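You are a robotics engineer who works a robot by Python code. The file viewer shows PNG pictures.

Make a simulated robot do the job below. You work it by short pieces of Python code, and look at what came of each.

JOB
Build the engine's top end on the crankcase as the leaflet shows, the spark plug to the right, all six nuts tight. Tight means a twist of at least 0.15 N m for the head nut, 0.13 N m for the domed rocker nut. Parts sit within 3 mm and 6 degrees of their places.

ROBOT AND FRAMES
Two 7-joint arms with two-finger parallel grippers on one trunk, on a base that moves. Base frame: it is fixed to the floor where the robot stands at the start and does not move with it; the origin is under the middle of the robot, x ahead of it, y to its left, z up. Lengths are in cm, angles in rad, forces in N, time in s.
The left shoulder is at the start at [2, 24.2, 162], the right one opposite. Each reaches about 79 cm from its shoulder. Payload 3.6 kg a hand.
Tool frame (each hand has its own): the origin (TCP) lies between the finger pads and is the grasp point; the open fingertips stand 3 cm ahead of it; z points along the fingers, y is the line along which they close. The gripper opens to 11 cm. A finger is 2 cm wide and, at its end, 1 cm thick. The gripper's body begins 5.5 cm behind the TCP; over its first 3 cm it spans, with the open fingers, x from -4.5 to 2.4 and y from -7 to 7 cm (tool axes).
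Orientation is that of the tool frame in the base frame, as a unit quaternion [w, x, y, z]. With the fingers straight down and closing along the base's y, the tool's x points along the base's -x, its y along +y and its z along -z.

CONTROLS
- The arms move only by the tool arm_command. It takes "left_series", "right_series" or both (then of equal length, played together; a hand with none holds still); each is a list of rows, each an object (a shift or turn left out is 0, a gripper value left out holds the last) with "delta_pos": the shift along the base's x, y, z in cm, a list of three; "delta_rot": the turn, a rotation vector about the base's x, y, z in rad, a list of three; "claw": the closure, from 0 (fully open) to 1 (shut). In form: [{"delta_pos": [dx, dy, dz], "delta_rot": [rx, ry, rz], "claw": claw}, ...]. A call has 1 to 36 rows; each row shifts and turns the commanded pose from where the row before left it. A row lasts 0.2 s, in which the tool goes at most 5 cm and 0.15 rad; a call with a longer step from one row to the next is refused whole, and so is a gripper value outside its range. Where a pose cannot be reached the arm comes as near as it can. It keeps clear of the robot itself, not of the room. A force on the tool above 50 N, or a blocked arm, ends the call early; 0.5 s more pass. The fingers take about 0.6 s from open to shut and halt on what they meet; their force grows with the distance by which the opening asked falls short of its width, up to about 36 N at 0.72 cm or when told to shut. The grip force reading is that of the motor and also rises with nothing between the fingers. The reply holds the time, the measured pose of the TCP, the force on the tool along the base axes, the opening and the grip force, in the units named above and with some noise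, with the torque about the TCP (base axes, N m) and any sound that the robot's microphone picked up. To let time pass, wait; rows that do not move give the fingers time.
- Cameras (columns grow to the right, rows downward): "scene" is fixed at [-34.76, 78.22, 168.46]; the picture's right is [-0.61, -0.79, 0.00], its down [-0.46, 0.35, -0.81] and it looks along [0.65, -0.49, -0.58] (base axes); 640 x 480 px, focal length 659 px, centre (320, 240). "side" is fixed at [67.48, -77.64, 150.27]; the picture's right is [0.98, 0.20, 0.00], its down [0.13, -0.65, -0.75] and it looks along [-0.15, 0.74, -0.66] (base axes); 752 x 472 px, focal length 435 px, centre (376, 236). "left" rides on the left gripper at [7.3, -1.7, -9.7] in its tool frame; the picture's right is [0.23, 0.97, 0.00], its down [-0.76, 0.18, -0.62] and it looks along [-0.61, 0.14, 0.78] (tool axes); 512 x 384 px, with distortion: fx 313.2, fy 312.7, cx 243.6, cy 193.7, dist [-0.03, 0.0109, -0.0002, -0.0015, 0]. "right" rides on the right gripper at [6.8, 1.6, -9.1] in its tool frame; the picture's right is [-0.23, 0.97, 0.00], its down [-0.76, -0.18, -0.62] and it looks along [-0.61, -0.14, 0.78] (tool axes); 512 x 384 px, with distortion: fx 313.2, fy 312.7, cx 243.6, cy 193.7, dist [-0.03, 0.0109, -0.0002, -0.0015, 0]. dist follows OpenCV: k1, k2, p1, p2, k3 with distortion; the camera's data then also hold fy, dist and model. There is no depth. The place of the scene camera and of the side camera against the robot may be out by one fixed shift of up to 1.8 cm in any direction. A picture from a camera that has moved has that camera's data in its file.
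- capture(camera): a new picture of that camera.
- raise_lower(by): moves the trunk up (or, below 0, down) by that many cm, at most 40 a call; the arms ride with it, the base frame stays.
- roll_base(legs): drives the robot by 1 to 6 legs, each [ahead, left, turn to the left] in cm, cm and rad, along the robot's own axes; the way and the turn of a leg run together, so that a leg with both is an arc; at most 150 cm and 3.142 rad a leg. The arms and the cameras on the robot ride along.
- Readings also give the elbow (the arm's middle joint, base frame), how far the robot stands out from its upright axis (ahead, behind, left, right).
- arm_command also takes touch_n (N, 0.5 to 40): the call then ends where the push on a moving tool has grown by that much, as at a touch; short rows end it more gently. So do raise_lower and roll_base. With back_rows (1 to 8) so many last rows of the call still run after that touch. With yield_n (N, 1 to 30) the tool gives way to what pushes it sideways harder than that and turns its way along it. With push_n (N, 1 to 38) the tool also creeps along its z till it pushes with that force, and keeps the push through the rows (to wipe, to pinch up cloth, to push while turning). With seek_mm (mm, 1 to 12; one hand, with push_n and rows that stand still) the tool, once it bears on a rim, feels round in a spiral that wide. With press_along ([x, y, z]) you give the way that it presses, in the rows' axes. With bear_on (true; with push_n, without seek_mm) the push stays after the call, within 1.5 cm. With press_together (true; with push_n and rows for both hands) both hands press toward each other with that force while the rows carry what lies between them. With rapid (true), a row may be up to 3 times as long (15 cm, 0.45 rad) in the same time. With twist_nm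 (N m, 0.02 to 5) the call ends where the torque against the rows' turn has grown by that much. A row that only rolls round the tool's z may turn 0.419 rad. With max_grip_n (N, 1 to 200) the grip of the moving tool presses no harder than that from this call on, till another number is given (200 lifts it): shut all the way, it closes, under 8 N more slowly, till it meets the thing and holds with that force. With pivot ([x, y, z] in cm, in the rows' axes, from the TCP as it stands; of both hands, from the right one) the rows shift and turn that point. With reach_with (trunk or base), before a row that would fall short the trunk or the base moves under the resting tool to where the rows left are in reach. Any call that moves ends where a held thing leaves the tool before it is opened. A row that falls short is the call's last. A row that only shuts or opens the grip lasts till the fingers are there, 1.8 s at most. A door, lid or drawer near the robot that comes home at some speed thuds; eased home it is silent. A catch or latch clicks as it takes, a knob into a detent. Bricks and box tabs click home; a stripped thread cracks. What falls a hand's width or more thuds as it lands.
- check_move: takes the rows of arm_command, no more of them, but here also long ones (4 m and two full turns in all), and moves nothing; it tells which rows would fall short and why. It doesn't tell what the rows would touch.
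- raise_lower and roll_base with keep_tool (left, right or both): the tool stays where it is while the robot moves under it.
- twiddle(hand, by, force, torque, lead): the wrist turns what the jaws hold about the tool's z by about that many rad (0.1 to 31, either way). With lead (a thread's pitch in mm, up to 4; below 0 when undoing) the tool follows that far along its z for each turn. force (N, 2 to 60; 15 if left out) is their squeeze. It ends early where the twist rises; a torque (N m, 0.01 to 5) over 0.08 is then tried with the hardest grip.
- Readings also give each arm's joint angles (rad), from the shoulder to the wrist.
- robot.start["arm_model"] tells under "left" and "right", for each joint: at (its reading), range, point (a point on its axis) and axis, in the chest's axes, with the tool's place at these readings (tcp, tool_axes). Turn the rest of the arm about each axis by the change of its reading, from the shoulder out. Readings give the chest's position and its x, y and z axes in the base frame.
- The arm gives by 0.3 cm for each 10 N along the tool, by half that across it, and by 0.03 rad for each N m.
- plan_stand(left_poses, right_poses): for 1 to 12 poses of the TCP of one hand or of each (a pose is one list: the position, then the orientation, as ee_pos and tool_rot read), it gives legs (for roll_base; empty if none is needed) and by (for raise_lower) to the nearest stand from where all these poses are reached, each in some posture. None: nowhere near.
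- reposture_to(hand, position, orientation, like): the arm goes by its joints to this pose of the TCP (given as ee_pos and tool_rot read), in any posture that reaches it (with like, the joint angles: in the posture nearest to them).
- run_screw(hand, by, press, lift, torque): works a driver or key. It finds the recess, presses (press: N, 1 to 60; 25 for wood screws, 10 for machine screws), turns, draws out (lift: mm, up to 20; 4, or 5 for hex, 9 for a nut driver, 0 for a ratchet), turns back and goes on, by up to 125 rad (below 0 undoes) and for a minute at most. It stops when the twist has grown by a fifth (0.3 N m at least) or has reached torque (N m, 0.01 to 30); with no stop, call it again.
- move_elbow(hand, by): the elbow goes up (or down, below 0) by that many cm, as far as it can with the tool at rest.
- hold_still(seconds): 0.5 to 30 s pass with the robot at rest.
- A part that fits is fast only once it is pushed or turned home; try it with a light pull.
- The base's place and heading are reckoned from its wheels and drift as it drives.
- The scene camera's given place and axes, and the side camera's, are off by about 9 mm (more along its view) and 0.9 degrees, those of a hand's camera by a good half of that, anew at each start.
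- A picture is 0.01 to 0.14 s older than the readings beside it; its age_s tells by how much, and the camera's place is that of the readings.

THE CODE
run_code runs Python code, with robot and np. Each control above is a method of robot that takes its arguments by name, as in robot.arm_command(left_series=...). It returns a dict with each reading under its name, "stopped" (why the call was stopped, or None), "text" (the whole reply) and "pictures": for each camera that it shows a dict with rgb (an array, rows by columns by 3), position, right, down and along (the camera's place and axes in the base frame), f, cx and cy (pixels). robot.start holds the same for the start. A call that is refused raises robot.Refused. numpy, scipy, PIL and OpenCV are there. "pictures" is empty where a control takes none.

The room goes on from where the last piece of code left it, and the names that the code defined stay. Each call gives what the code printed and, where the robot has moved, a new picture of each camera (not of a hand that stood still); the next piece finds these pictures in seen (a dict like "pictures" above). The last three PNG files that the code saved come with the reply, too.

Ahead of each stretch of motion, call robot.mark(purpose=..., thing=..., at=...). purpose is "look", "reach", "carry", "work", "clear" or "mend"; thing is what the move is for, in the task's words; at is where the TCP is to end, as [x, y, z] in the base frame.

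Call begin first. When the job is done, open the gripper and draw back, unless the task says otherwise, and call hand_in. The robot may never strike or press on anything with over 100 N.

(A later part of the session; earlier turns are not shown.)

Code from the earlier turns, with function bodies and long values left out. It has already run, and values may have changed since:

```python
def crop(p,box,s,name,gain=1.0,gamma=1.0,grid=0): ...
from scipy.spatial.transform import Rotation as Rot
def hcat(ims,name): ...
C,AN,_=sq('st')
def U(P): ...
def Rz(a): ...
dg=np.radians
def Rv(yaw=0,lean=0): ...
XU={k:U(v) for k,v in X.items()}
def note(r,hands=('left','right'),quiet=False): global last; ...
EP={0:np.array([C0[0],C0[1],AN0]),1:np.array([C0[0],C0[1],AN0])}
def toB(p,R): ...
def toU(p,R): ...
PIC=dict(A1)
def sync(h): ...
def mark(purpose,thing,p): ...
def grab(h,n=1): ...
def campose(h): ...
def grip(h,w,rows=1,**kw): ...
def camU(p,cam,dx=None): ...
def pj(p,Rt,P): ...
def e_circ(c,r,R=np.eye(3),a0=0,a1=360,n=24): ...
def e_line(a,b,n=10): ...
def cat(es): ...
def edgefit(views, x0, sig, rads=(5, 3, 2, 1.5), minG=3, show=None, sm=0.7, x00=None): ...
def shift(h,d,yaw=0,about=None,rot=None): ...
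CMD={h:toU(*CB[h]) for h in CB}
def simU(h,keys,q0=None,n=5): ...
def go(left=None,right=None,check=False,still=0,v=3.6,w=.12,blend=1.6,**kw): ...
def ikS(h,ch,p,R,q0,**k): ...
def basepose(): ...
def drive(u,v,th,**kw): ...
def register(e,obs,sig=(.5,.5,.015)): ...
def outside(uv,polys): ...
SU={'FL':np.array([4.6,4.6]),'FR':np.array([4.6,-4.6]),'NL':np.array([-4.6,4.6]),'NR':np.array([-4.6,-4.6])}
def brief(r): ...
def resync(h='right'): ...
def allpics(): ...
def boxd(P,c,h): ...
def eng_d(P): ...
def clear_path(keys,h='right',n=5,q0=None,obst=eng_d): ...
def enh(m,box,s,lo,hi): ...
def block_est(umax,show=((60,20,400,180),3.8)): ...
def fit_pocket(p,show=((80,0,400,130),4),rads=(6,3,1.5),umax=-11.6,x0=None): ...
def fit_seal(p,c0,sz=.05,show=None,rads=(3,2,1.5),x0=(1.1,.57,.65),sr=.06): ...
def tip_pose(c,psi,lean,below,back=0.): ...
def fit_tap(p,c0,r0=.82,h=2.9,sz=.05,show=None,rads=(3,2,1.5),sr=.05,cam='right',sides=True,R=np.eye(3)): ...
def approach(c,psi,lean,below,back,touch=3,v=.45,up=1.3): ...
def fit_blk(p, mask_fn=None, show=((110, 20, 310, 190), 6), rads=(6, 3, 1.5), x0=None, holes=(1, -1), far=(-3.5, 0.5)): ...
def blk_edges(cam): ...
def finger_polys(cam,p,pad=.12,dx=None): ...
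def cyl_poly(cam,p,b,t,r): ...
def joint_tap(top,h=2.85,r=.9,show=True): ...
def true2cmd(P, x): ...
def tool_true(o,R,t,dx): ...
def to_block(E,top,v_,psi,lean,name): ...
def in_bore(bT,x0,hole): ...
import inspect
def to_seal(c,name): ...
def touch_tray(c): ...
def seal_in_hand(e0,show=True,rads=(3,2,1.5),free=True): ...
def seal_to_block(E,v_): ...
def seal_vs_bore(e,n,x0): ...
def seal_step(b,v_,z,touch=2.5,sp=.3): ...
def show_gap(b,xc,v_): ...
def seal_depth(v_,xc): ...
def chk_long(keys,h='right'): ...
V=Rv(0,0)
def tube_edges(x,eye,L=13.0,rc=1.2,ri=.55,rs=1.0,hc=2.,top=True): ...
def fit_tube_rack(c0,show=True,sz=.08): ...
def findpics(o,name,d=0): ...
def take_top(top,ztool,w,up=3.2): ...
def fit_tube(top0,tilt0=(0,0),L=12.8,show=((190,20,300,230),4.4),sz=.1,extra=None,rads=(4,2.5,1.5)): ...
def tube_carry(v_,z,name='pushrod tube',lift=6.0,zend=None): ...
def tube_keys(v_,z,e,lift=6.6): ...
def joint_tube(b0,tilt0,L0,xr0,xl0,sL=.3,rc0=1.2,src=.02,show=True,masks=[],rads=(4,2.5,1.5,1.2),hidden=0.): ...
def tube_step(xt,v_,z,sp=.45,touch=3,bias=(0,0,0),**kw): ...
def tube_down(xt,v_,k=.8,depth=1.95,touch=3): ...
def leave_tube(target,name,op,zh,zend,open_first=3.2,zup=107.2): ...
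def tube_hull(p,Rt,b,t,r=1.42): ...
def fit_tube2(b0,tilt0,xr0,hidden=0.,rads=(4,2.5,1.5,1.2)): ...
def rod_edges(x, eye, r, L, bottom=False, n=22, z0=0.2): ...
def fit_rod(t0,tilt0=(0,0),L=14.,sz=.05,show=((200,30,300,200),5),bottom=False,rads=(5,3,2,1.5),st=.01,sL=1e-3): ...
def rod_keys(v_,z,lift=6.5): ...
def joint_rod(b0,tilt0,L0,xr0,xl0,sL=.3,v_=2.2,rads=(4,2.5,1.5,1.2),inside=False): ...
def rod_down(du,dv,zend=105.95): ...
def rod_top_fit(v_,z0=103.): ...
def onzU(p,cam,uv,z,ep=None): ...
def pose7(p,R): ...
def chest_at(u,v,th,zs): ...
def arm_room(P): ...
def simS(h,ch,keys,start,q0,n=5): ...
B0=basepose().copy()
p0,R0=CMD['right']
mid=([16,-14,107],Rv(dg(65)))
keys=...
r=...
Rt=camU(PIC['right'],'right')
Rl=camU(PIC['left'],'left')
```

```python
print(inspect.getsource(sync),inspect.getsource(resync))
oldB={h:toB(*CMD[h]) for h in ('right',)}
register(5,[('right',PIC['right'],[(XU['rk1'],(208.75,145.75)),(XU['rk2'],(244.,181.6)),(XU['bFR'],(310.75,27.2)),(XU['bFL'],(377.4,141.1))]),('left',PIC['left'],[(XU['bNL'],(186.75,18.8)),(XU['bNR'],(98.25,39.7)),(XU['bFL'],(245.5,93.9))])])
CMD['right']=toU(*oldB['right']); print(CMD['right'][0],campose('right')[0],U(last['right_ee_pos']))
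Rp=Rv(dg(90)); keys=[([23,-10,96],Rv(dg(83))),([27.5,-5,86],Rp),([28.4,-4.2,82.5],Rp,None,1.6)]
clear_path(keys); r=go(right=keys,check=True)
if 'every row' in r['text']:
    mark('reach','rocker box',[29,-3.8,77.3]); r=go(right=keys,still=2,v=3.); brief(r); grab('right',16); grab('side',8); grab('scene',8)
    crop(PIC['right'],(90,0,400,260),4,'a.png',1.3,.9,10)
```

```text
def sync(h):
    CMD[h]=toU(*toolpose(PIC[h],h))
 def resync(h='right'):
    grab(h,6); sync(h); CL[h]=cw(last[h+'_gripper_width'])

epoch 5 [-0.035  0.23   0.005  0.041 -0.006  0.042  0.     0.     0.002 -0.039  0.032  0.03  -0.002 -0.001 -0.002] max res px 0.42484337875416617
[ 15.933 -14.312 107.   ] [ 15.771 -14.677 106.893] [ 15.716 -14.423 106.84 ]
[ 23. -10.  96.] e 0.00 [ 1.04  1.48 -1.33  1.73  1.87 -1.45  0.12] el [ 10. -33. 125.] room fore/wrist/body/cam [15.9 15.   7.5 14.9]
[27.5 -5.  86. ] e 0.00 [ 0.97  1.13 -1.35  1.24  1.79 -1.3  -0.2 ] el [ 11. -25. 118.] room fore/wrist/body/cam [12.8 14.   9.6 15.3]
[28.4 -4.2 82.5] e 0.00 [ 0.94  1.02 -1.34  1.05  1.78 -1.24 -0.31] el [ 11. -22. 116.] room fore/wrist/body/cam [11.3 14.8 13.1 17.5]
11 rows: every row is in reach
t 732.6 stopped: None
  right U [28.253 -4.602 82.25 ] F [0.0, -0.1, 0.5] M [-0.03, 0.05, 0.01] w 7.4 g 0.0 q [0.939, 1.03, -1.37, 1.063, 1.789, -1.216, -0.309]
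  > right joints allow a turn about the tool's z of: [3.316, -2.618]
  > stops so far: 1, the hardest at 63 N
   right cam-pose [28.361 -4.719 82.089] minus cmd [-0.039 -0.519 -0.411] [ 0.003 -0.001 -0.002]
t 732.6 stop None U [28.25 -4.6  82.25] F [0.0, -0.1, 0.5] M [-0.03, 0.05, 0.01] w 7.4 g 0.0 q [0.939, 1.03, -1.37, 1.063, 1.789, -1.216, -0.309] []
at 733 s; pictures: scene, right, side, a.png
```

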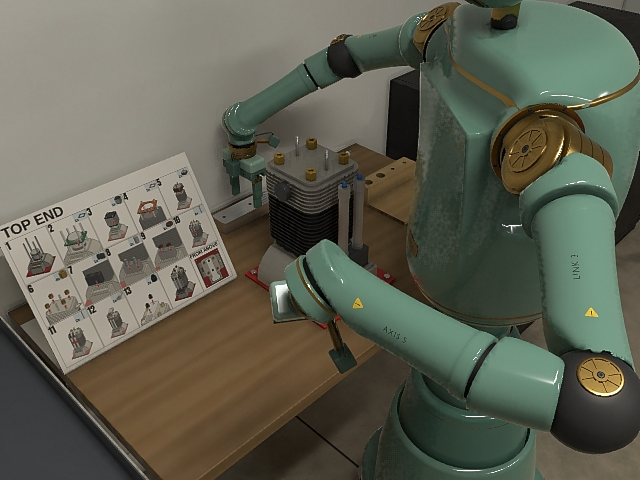

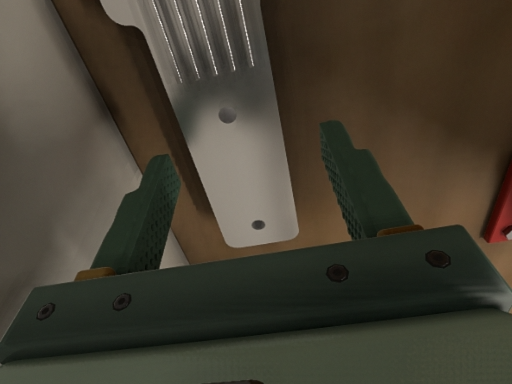

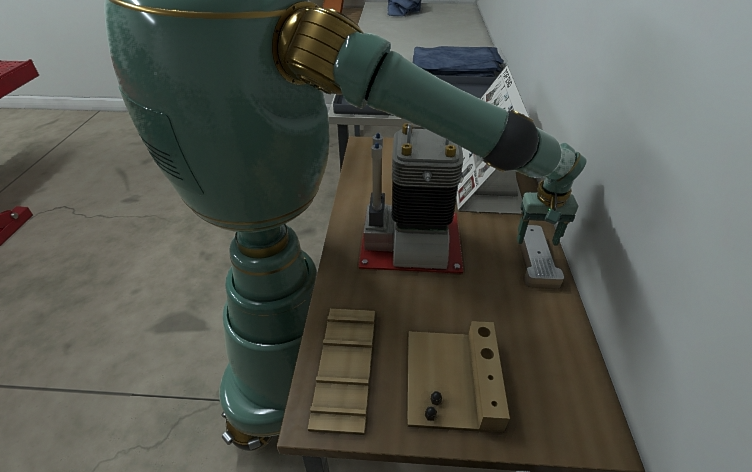

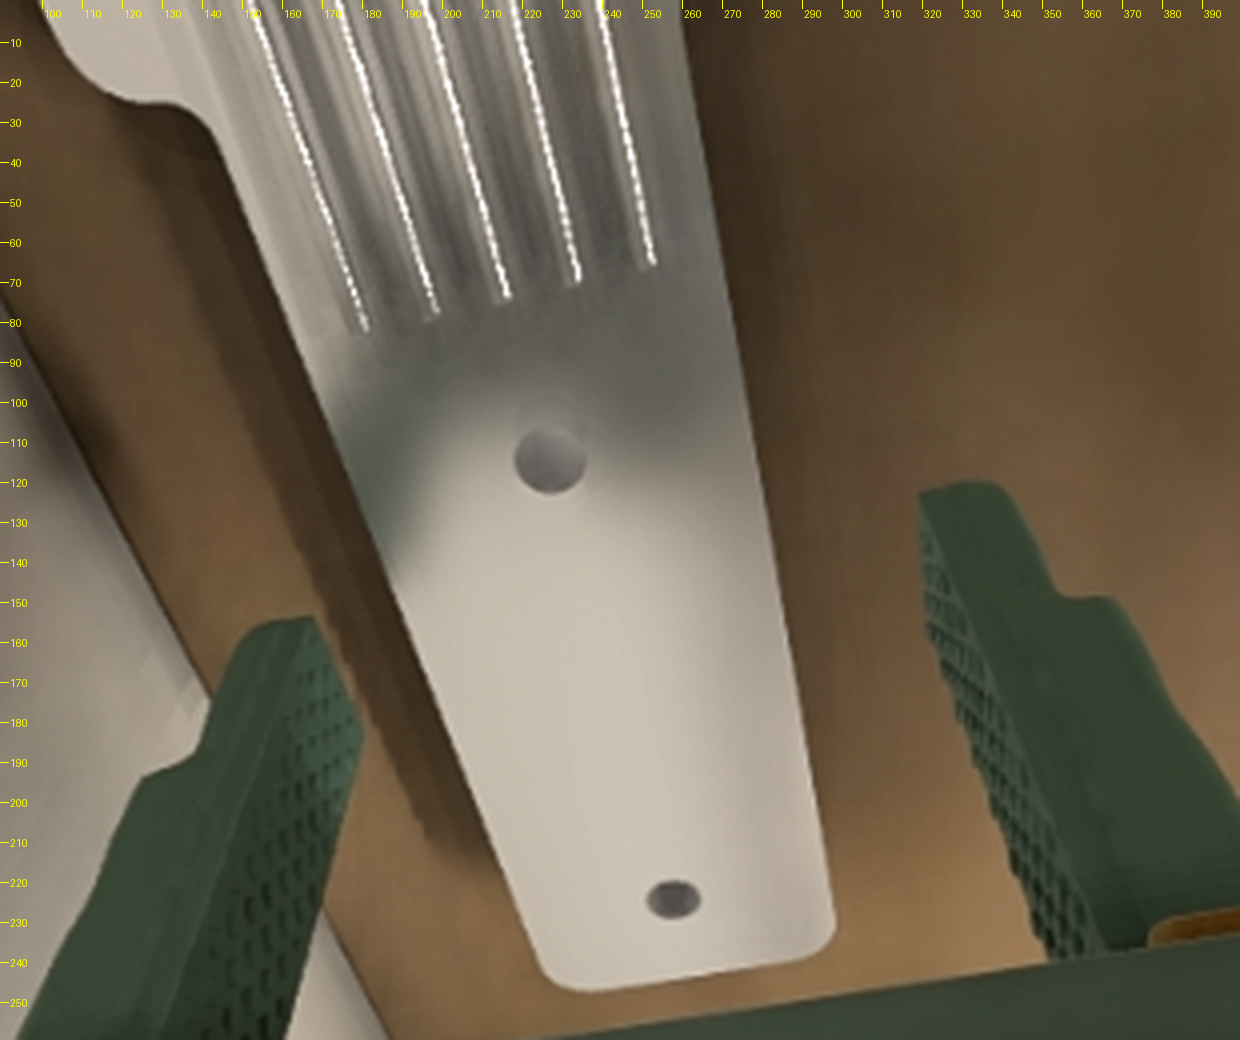

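```python
def box_R(x): return Rot.from_rotvec([x[4],x[5],0]).as_matrix()@Rz(x[3])
def box_edges(x,g,a0=-8.8):
    # x: centre of the top between the holes, yaw (hole1->hole2), tilt; g: hole r, half width, far end
    Q=box_R(x); c=x[:3]; L=lambda a,b:c+Q@[a,b,0]
    return [e_circ(L(-4.2,0),g[0],Q,n=16),e_circ(L(4.2,0),g[0],Q,n=16),e_line(L(a0,g[1]),L(5.2,g[1]),30),e_line(L(a0,-g[1]),L(5.2,-g[1]),30),e_line(L(g[2],-1.8),L(g[2],1.8),8)]
p=PIC['right']; Rt=camU(p,'right')
f=lambda x:(Rt,)+cat(box_edges(np.r_[x[:4],0,0],x[4:7],-8.3))
xb,sd=edgefit([(p,f)],[29,-1.8,77.05,dg(90),.46,2.7,6.3],[.3,.3,.2,.03,.1,.2,.3],rads=(7,4,2,1.5),minG=1,show=[((90,0,330,260),4)]); print(xb,np.degrees(xb[3]),sd); GB=xb[4:7]
o,R=campose('right'); print(o,Rot.from_matrix(R@Rp.T).as_rotvec())
```

```text
fit: n 99 med|r| 0.08 px
[29.019 -1.941 77.01   1.575  0.469  2.711  6.208] 90.23166856560205 [0.006 0.021 0.031 0.001 0.005 0.006 0.023]
[28.361 -4.719 82.089] [ 0.003 -0.001 -0.002]
at 733 s; pictures: a.png
```

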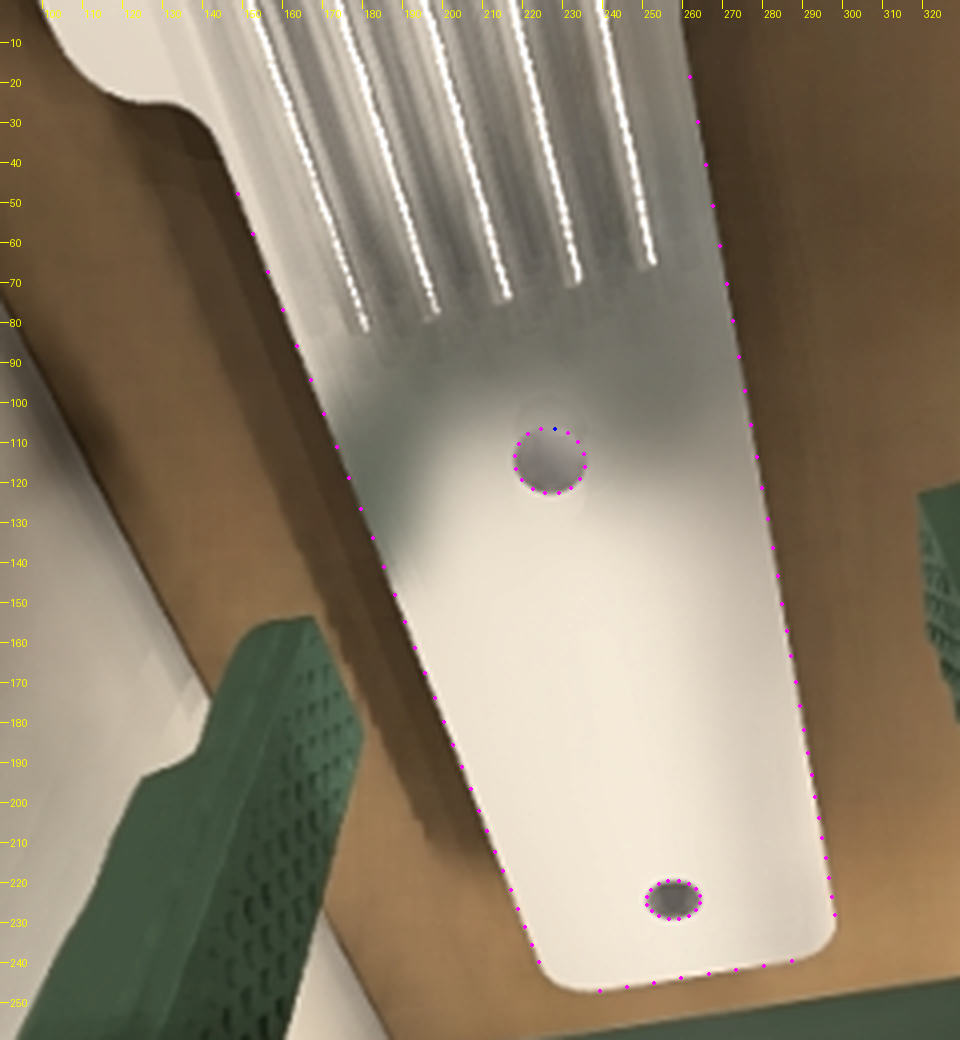

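```python
def fit_box(x0,show=((120,0,380,260),3.6),rads=(5,3,2,1.5),sz=.2,st=.02):
    p=PIC['right']; Rt=camU(p,'right'); fp=finger_polys('right',p,.1)+[[(0,283),(512,215),(512,384),(0,384)]]
    full=lambda x:cat(box_edges(x,GB,-8.3)); uv=pj(p,Rt,full(np.array(x0))[0]); m=outside(uv,fp)&(uv[:,1]>3)
    x,sd=edgefit([(p,lambda x:(Rt,)+tuple(a[m] for a in full(x)))],x0,[.3,.3,sz,.03,st,st],rads=rads,minG=1,show=[show] if show else None)
    o,R=campose('right'); e=(x[:3]-o)@R; Q=R.T@box_R(x); print('box',x[:3],'yaw %.2f'%np.degrees(x[3]),'tilt',x[4:],'in tool',e,'a-axis in tool',Q[:,0],'sd',sd); return x,e,Q
o,R=campose('right'); g=xb[:3]+Rz(xb[3])@[-2.2,0,.6]; yw=xb[3]-np.arctan2(-R[1,0],-R[0,0]); tg=shift('right',g-o,yaw=yw); print(g-o,yw)
r=go(right=[(tg[0]+[0,0,3.2],tg[1],None,.9),(tg[0],tg[1],None,.5)],blend=.6,touch_n=4,still=1); grab('right',12)
x,e,Q=fit_box(np.r_[xb[:4],0,0])
```

```text
[ 0.666  0.578 -4.479] 0.005810795448852879
t 735.0 stopped: None
  right U [28.879 -3.87  77.8  ] F [-0.4, 0.1, -0.6] M [0.0, -0.01, -0.02] w 7.4 g 0.0 q [0.894, 0.869, -1.34, 0.792, 1.798, -1.152, -0.476]
  > right joints allow a turn about the tool's z of: [3.491, -2.443]
  > stops so far: 1, the hardest at 63 N
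   right cam-pose [28.91  -3.911 77.726] minus cmd [-0.156 -0.289 -0.295] [ 0.004 -0.001  0.002]
fit: n 59 med|r| 0.07 px
box [29.012 -1.881 77.07 ] yaw 90.18 tilt [ 0.001 -0.007] in tool [-2.027 -0.116  0.664] a-axis in tool [-1.    -0.004  0.003] sd [0.006 0.014 0.026 0.001 0.003 0.011]
at 735 s; pictures: scene, right, side, a.png
```

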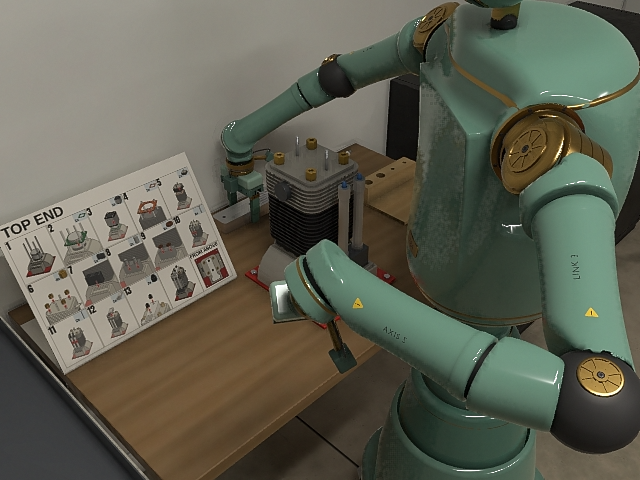

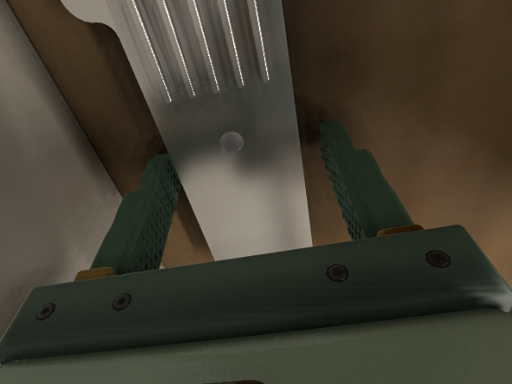

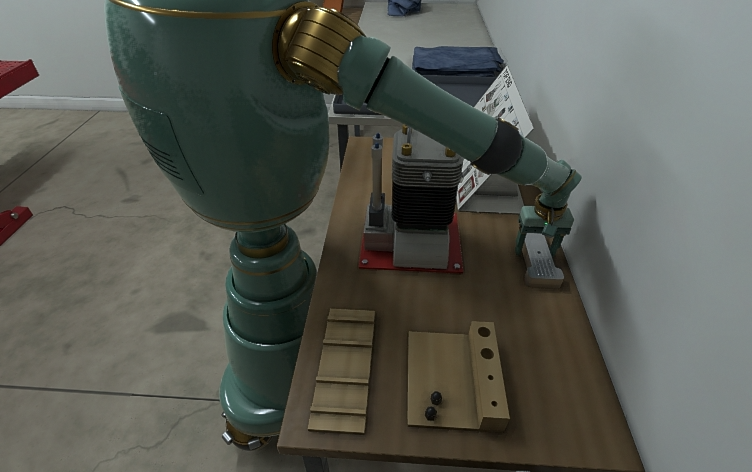

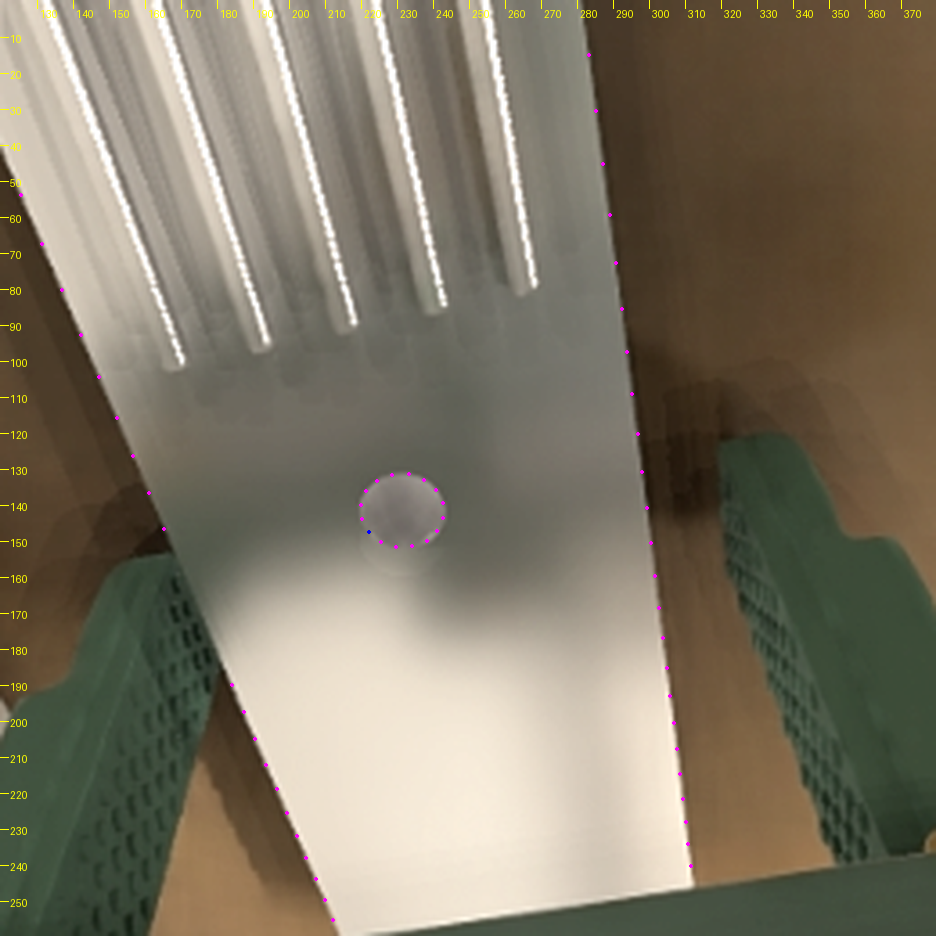

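```python
go(right=[shift('right',[.1,-.18,0])+(6.2,.4)])
r=grip('right',4.5,rows=2); brief(r)
mark('carry','rocker box',[-2.2,0,106.4])
r=go(right=[shift('right',[-.2,0,2.])+(None,.7)],still=3); brief(r); grab('right',12)
o,R=campose('right'); x,eB,QB=fit_box(np.r_[o+R@[-2.2,0,.66],x[3],0,0],st=.04)
```

```text
t 736.0 stopped: None
  right U [28.89  -3.862 77.73 ] F [-0.2, 0.1, -1.1] M [-0.05, -0.01, 0.0] w 6.2 g 0.1 q [0.892, 0.869, -1.337, 0.787, 1.799, -1.15, -0.483]
  > right joints allow a turn about the tool's z of: [3.491, -2.443]
  > stops so far: 1, the hardest at 63 N
   right cam-pose [28.906 -3.992 77.677] minus cmd [-0.26  -0.19  -0.344] [ 0.002 -0.     0.003]
t 736.9 stopped: None
  right U [28.873 -4.061 77.77 ] F [-0.9, 1.8, 0.5] M [-0.09, 0.1, -0.07] w 5.38 g 32.2 q [0.89, 0.871, -1.337, 0.789, 1.798, -1.15, -0.483]
  > right joints allow a turn about the tool's z of: [3.491, -2.443]
  > stops so far: 1, the hardest at 63 N
   right cam-pose [28.843 -4.156 77.839] minus cmd [-0.323 -0.354 -0.183] [ 0.001 -0.     0.003]
t 736.9 stop None U [28.87 -4.06 77.77] F [-0.9, 1.8, 0.5] M [-0.09, 0.1, -0.07] w 5.38 g 32.2 q [0.89, 0.871, -1.337, 0.789, 1.798, -1.15, -0.483] []
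t 738.5 stopped: None
  right U [28.876 -4.112 79.8  ] F [-1.1, 0.3, -6.5] M [0.11, 0.05, -0.03] w 5.38 g 32.1 q [0.906, 0.944, -1.339, 0.918, 1.787, -1.185, -0.403]
  > right joints allow a turn about the tool's z of: [3.491, -2.618]
  > stops so far: 1, the hardest at 63 N
   right cam-pose [28.89  -4.249 79.934] minus cmd [-0.077 -0.447 -0.087] [0.005 0.001 0.003]
t 738.5 stop None U [28.88 -4.11 79.8 ] F [-1.1, 0.3, -6.5] M [0.11, 0.05, -0.03] w 5.38 g 32.1 q [0.906, 0.944, -1.339, 0.918, 1.787, -1.185, -0.403] []
fit: n 45 med|r| 0.06 px
box [28.861 -2.064 79.331] yaw 90.38 tilt [ 0.004 -0.008] in tool [-2.182  0.009  0.615] a-axis in tool [-1.    -0.002  0.002] sd [0.007 0.016 0.03  0.001 0.004 0.012]
at 739 s; pictures: scene, right, side, a.png
```

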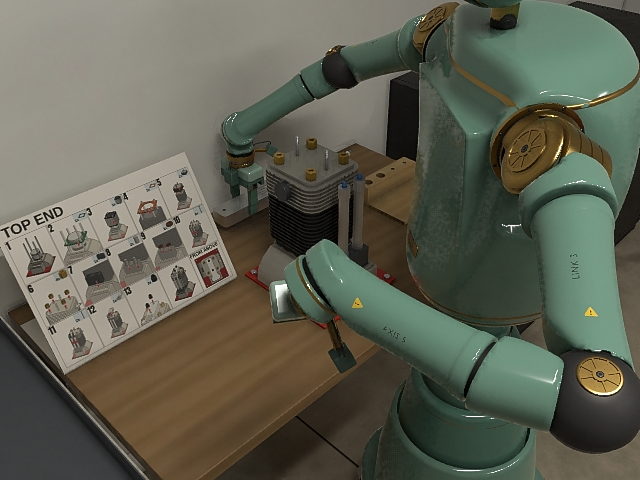

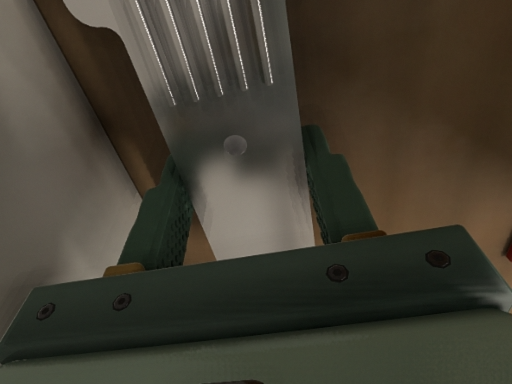

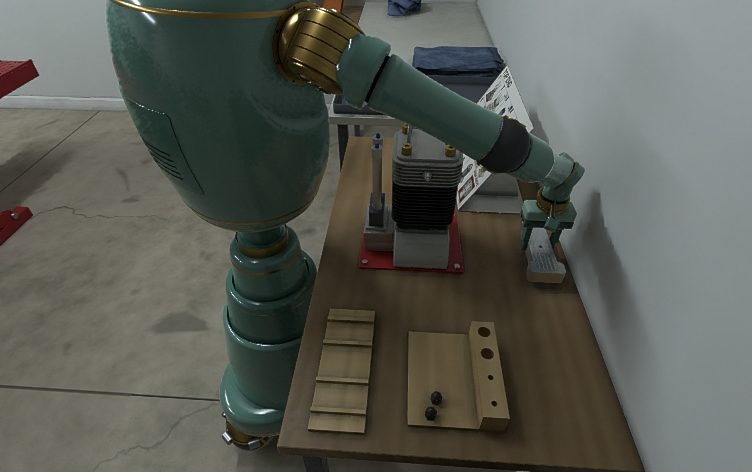

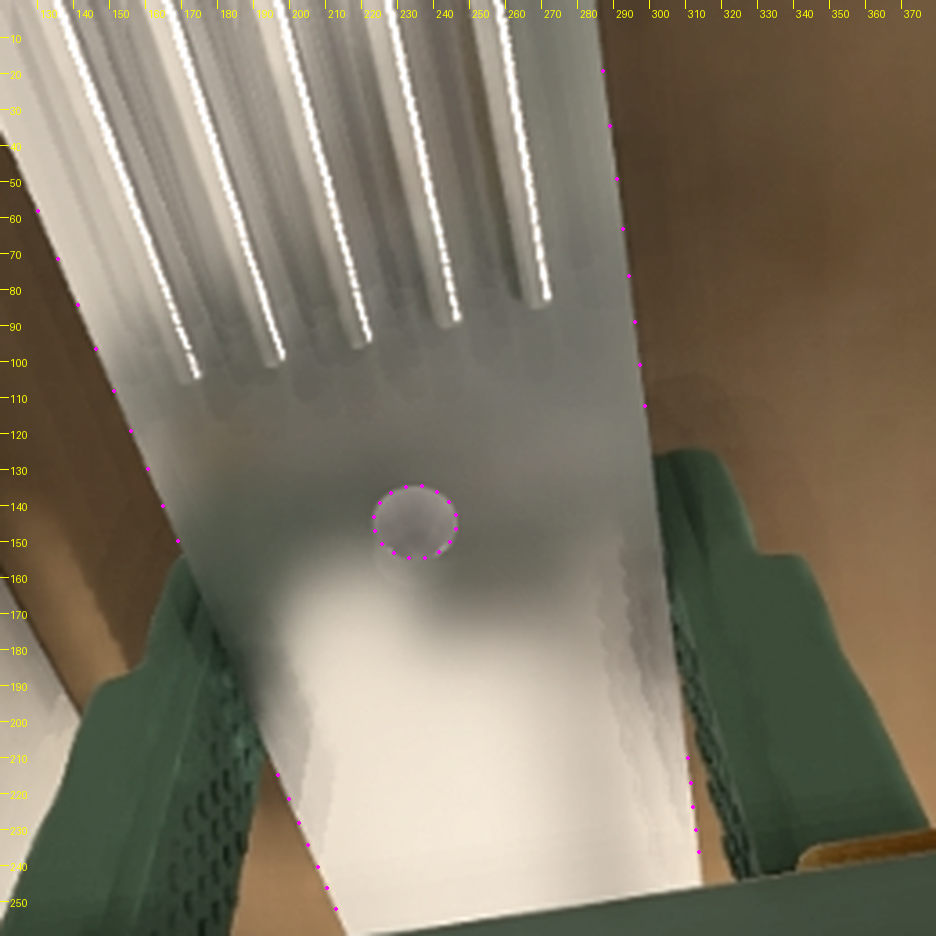

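```python
p0,R0=CMD['right']; mid=([16,-11,110.5],Rv(dg(65)))
keys=[([27.5,-5,86],R0,None,2.4),([22.5,-8,99],Rv(dg(83))),mid]
clear_path(keys); r=go(right=keys,check=True)
if 'every row' in r['text']:
    r=go(right=keys,v=3.); brief(r)
    if not r['stopped']:
        r=drive(-41.9,-2.9,dg(8),keep_tool='right'); brief(r); grab('right',12); grab('left',12); grab('side',8); print(campose('right')[0],campose('left')[0])
        o,R=campose('right'); x,eB2,QB2=fit_box(np.r_[o+R@eB,np.arctan2(-R[1,0],-R[0,0]),0,0],st=.04)
```

```text
[27.5 -5.  86. ] e 0.00 [ 0.97  1.13 -1.35  1.24  1.79 -1.3  -0.21] el [ 11. -25. 118.] room fore/wrist/body/cam [10.6 14.7 12.9 17.4]
[22.5 -8.  99. ] e 0.00 [ 1.11  1.47 -1.3   1.77  1.93 -1.57  0.22] el [ 10. -33. 125.] room fore/wrist/body/cam [13.7 14.1  8.4 14.5]
[ 16.  -11.  110.5] e 0.00 [ 1.22  1.7  -1.13  2.12  2.24 -1.9   0.81] el [  6. -38. 130.] room fore/wrist/body/cam [17.8 16.9  8.2 14.5]
12 rows: every row is in reach
t 741.8 stopped: None
  right U [ 15.774 -11.362 110.23 ] F [0.7, -0.5, -6.2] M [0.1, -0.03, 0.0] w 5.38 g 32.5 q [1.223, 1.717, -1.127, 2.136, 2.238, -1.89, 0.796]
  > right joints allow a turn about the tool's z of: [2.269, -3.84]
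  > stops so far: 1, the hardest at 63 N
   right cam-pose [ 15.894 -11.383 110.158] minus cmd [-0.106 -0.383 -0.342] [-0.001 -0.001  0.005]
t 741.8 stop None U [ 15.77 -11.36 110.23] F [0.7, -0.5, -6.2] M [0.1, -0.03, 0.0] w 5.38 g 32.5 q [1.223, 1.717, -1.127, 2.136, 2.238, -1.89, 0.796] []
leg [-0.118  4.478] -0.7534845435091309
t 748.3 stopped: None
  left U [-10.431  24.913 107.25 ] F [-0.5, 0.3, -0.1] M [0.02, 0.01, 0.01] w 6.09 g 0.2 q [0.681, 1.3, -0.719, 2.208, 2.194, -1.304, -0.452]
  right U [ 15.789 -10.809 110.22 ] F [-0.1, 0.1, -6.5] M [0.11, -0.06, 0.0] w 5.38 g 32.6 q [1.445, 0.421, -1.176, 1.279, 2.126, -2.278, 0.625]
  > stops so far: 1, the hardest at 63 N
[-41.724  -3.078   0.   ] 8.428832754655227
t 748.3 stop None U [ 15.79 -10.81 110.22] F [-0.1, 0.1, -6.5] M [0.11, -0.06, 0.0] w 5.38 g 32.6 q [1.445, 0.421, -1.176, 1.279, 2.126, -2.278, 0.625] []
[ 15.967 -10.87  110.247] [-10.244  24.895 107.208]
fit: n 46 med|r| 0.06 px
box [ 16.886  -8.865 109.634] yaw 65.19 tilt [-0.002 -0.002] in tool [-2.207  0.005  0.612] a-axis in tool [-1.    -0.001  0.001] sd [0.008 0.013 0.03  0.001 0.006 0.01 ]
at 748 s; pictures: scene, right, left, side, a.png
```

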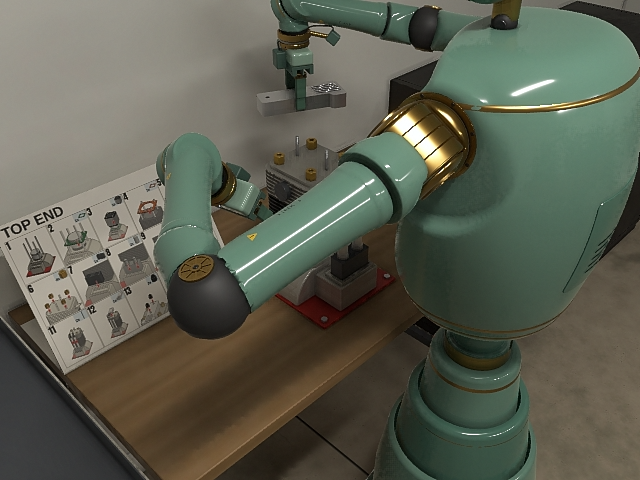

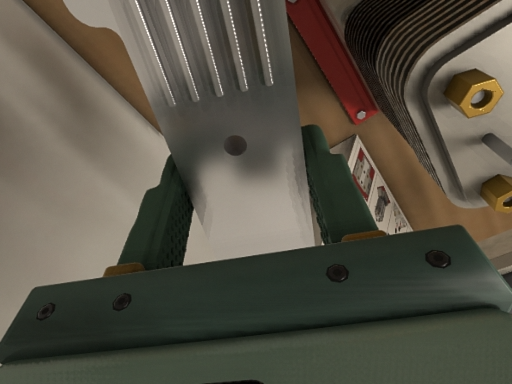

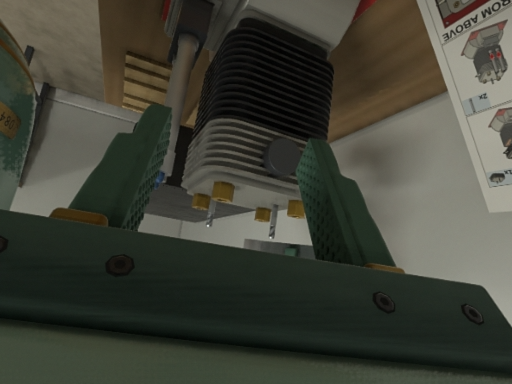

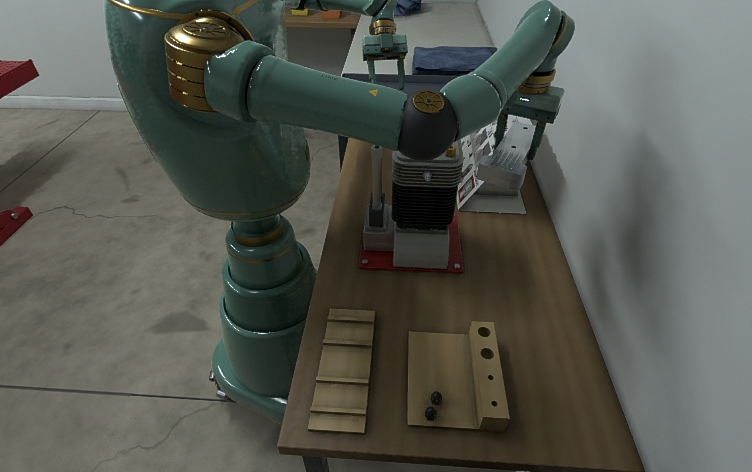

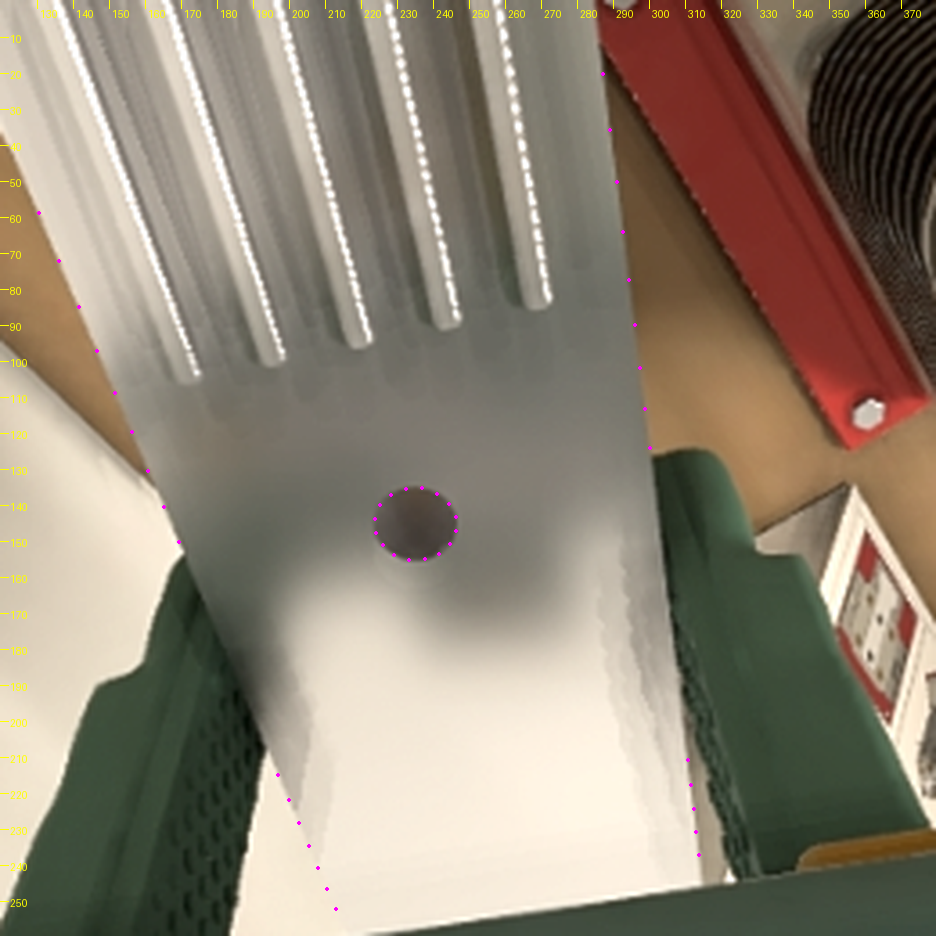

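```python
print(SU)
hcat([crop(PIC['right'],(340,50,512,230),5,None,1.3,.9,10),crop(PIC['left'],(150,160,320,260),5.4,None,1.6,.9,10)],'a.png')
```

```text
{'FL': array([4.6, 4.6]), 'FR': array([ 4.6, -4.6]), 'NL': array([-4.6,  4.6]), 'NR': array([-4.6, -4.6])}
at 748 s; pictures: a.png
```

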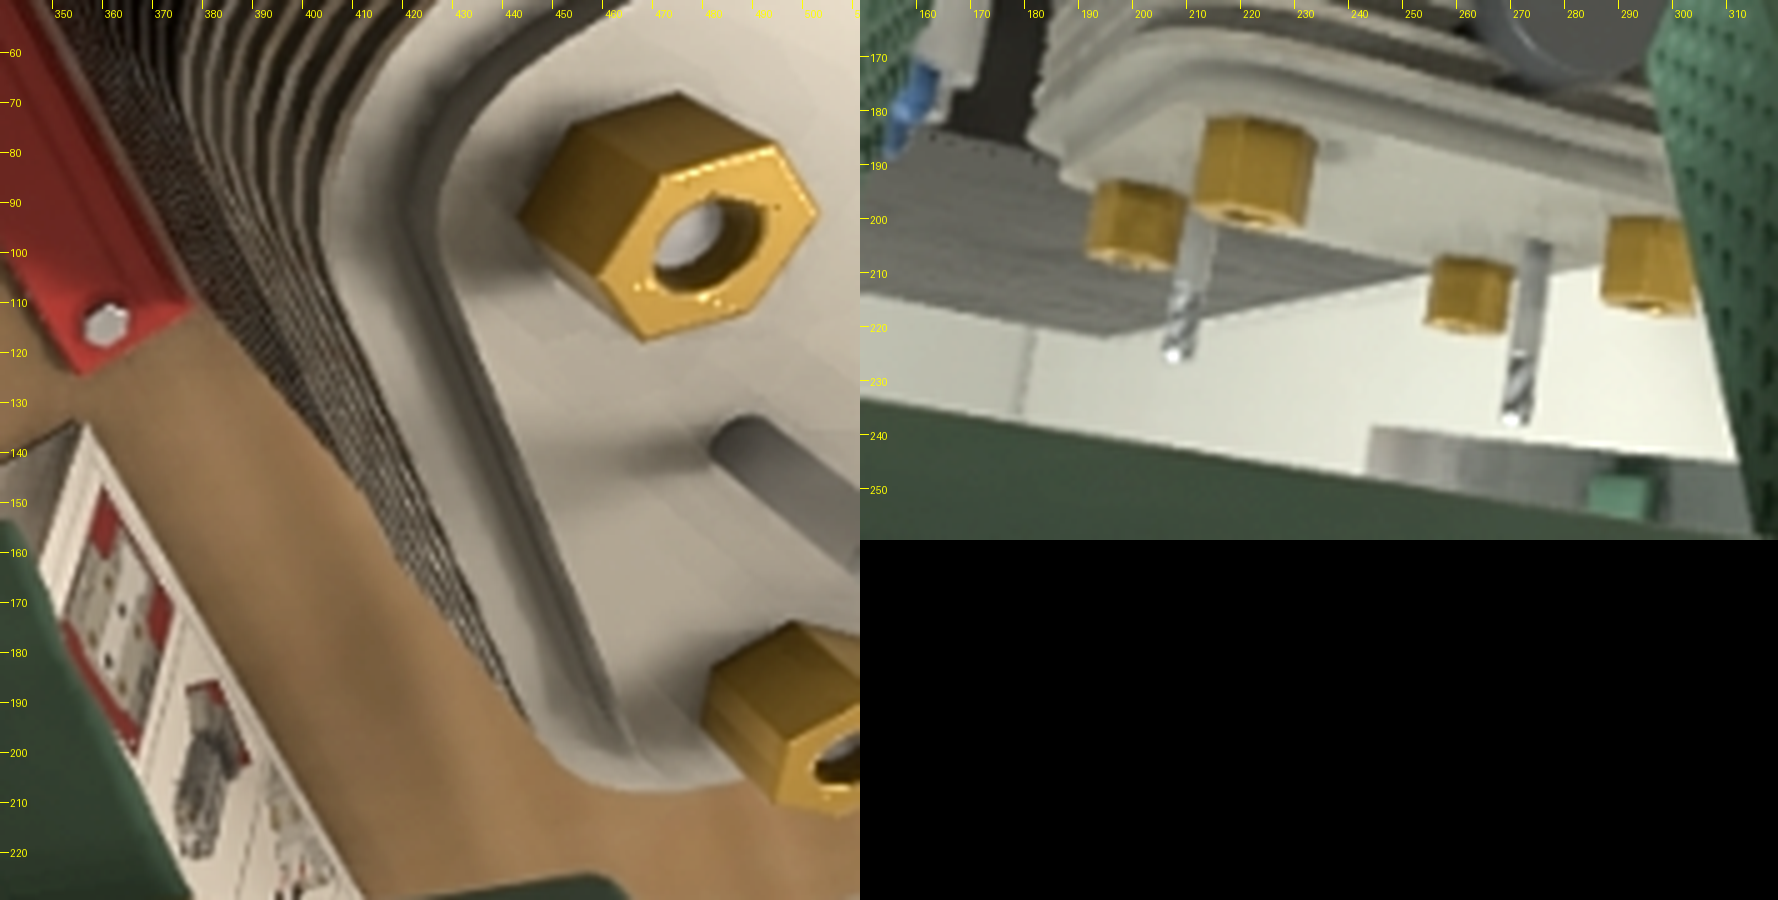

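```python
oldB={h:toB(*CMD[h]) for h in ('right',)}
A=lambda *a:np.array(a,float)
register(6,[('right',PIC['right'],[(XU['bFL'],(360.7,114.7)),(A(4.6,-4.6,104.6),(481.5,98.4))]),('left',PIC['left'],[(A(-4.22,-.045,106.96),(207.6,225.8)),(A(4.18,-.045,106.96),(270.8,237.3)),(A(-4.6,4.6,104.6),(221,199.6)),(A(-4.6,-4.6,104.6),(199.3,207.9)),(A(4.6,-4.6,104.6),(261.2,219.9)),(A(4.6,4.6,104.6),(295.5,216.1))])])
print(EP[4],EP[5],EP[6])
# the hand stood still in the room while the base turned: take the command from the measured pose
grab('right',12); sync('right'); sync('left'); print(CMD['right'][0],U(last['right_ee_pos']),CMD['left'][0])
eB=np.array([-2.2,.005,.612]); hp=np.array([-.02,-.045,107+3.05+.75])-V@eB
keys=[([13,-10,112.5],Rv(dg(55))),([3,-4,113.3],Rv(dg(18))),(hp+[.3,-.2,1.4],V),(hp,V,None,1.)]
clear_path(keys); r=go(right=keys,check=True); print(hp)
```

```text
epoch 6 [-0.071  0.022 -0.005  0.035  0.055  0.015 -0.     0.002  0.001 -0.03   0.072  0.048 -0.001 -0.002  0.001] max res px 1.3415178636897167
[60.838  7.263  0.132] [60.803  7.493  0.137] [60.733  7.515  0.132]
[ 16.087 -10.823 110.247] [ 15.909 -10.763 110.22 ] [-10.298  24.814 107.208]
[ 13.  -10.  112.5] e 0.00 [ 1.52  0.47 -1.26  1.43  2.24 -2.26  0.93] el [ -3. -33. 125.] room fore/wrist/body/cam [21.8 21.8 11.8 17.6]
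[  3.   -4.  113.3] e 0.00 [ 1.69  0.44 -1.49  1.76  2.31 -2.04  1.85] el [ -3. -32. 130.] room fore/wrist/body/cam [21.1 20.2 11.4 14.4]
[ -1.9  -0.2 112.8] e 0.00 [ 1.76  0.34 -1.58  1.84  2.3  -1.91  2.27] el [ -2. -29. 131.] room fore/wrist/body/cam [20.3 19.4 11.2 13.8]
[ -2.2  -0.  111.4] e 0.00 [ 1.73  0.33 -1.58  1.85  2.25 -1.9   2.28] el [ -2. -29. 130.] room fore/wrist/body/cam [18.9 18.   9.8 12.9]
13 rows: every row is in reach
[ -2.22   -0.05  111.412]
at 748 s; pictures: scene, side
```

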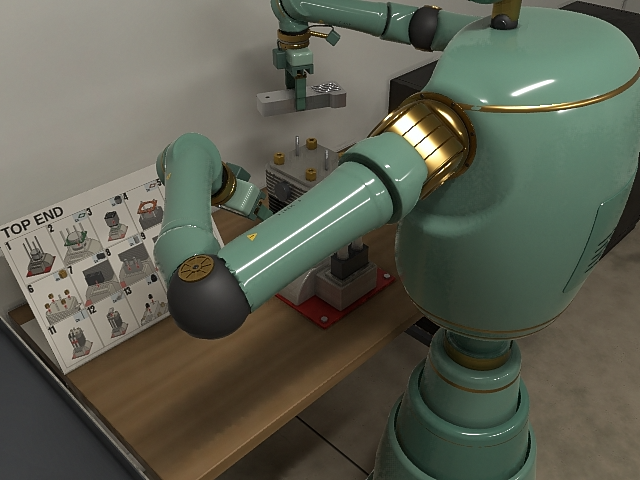

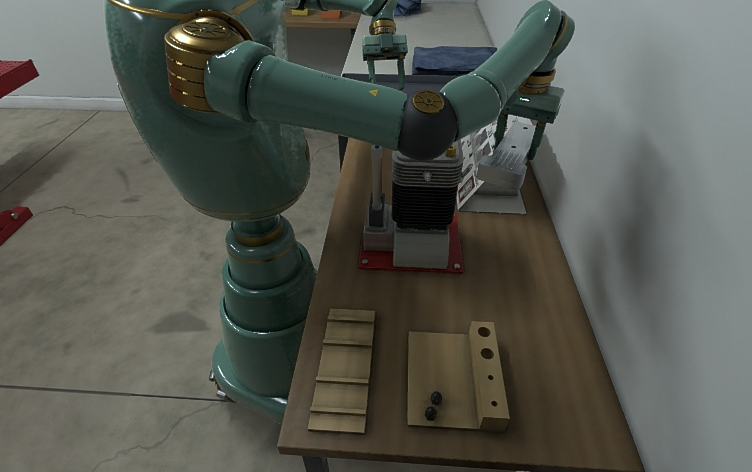

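```python
mark('carry','rocker box',[-2.2,0,106.4]); r=go(right=keys,still=3,v=2.8); brief(r); grab('right',16); grab('left',16); grab('side',8); grab('scene',8)
crop(PIC['right'],(0,0,512,290),3,'a.png',1.4,.9,10)
hcat([crop(PIC['left'],(140,160,320,260),6,None,1.6,.9,10),crop(PIC['scene'],(260,110,380,210),5.5,None,1.3,.9,10)],'b.png')
```

```text
t 751.6 stopped: None
  right U [ -2.235  -0.021 111.51 ] F [0.3, 0.4, -5.7] M [0.02, -0.12, 0.0] w 5.38 g 32.5 q [1.73, 0.333, -1.592, 1.855, 2.251, -1.888, 2.281]
  > right joints allow a turn about the tool's z of: [1.571, -5.934]
  > stops so far: 1, the hardest at 63 N
   right cam-pose [ -2.306  -0.087 111.45 ] minus cmd [-0.086 -0.037  0.038] [-0.001 -0.003  0.001]
t 751.6 stop None U [ -2.23  -0.02 111.51] F [0.3, 0.4, -5.7] M [0.02, -0.12, 0.0] w 5.38 g 32.5 q [1.73, 0.333, -1.592, 1.855, 2.251, -1.888, 2.281] []
at 752 s; pictures: scene, right, side, a.png, b.png
```

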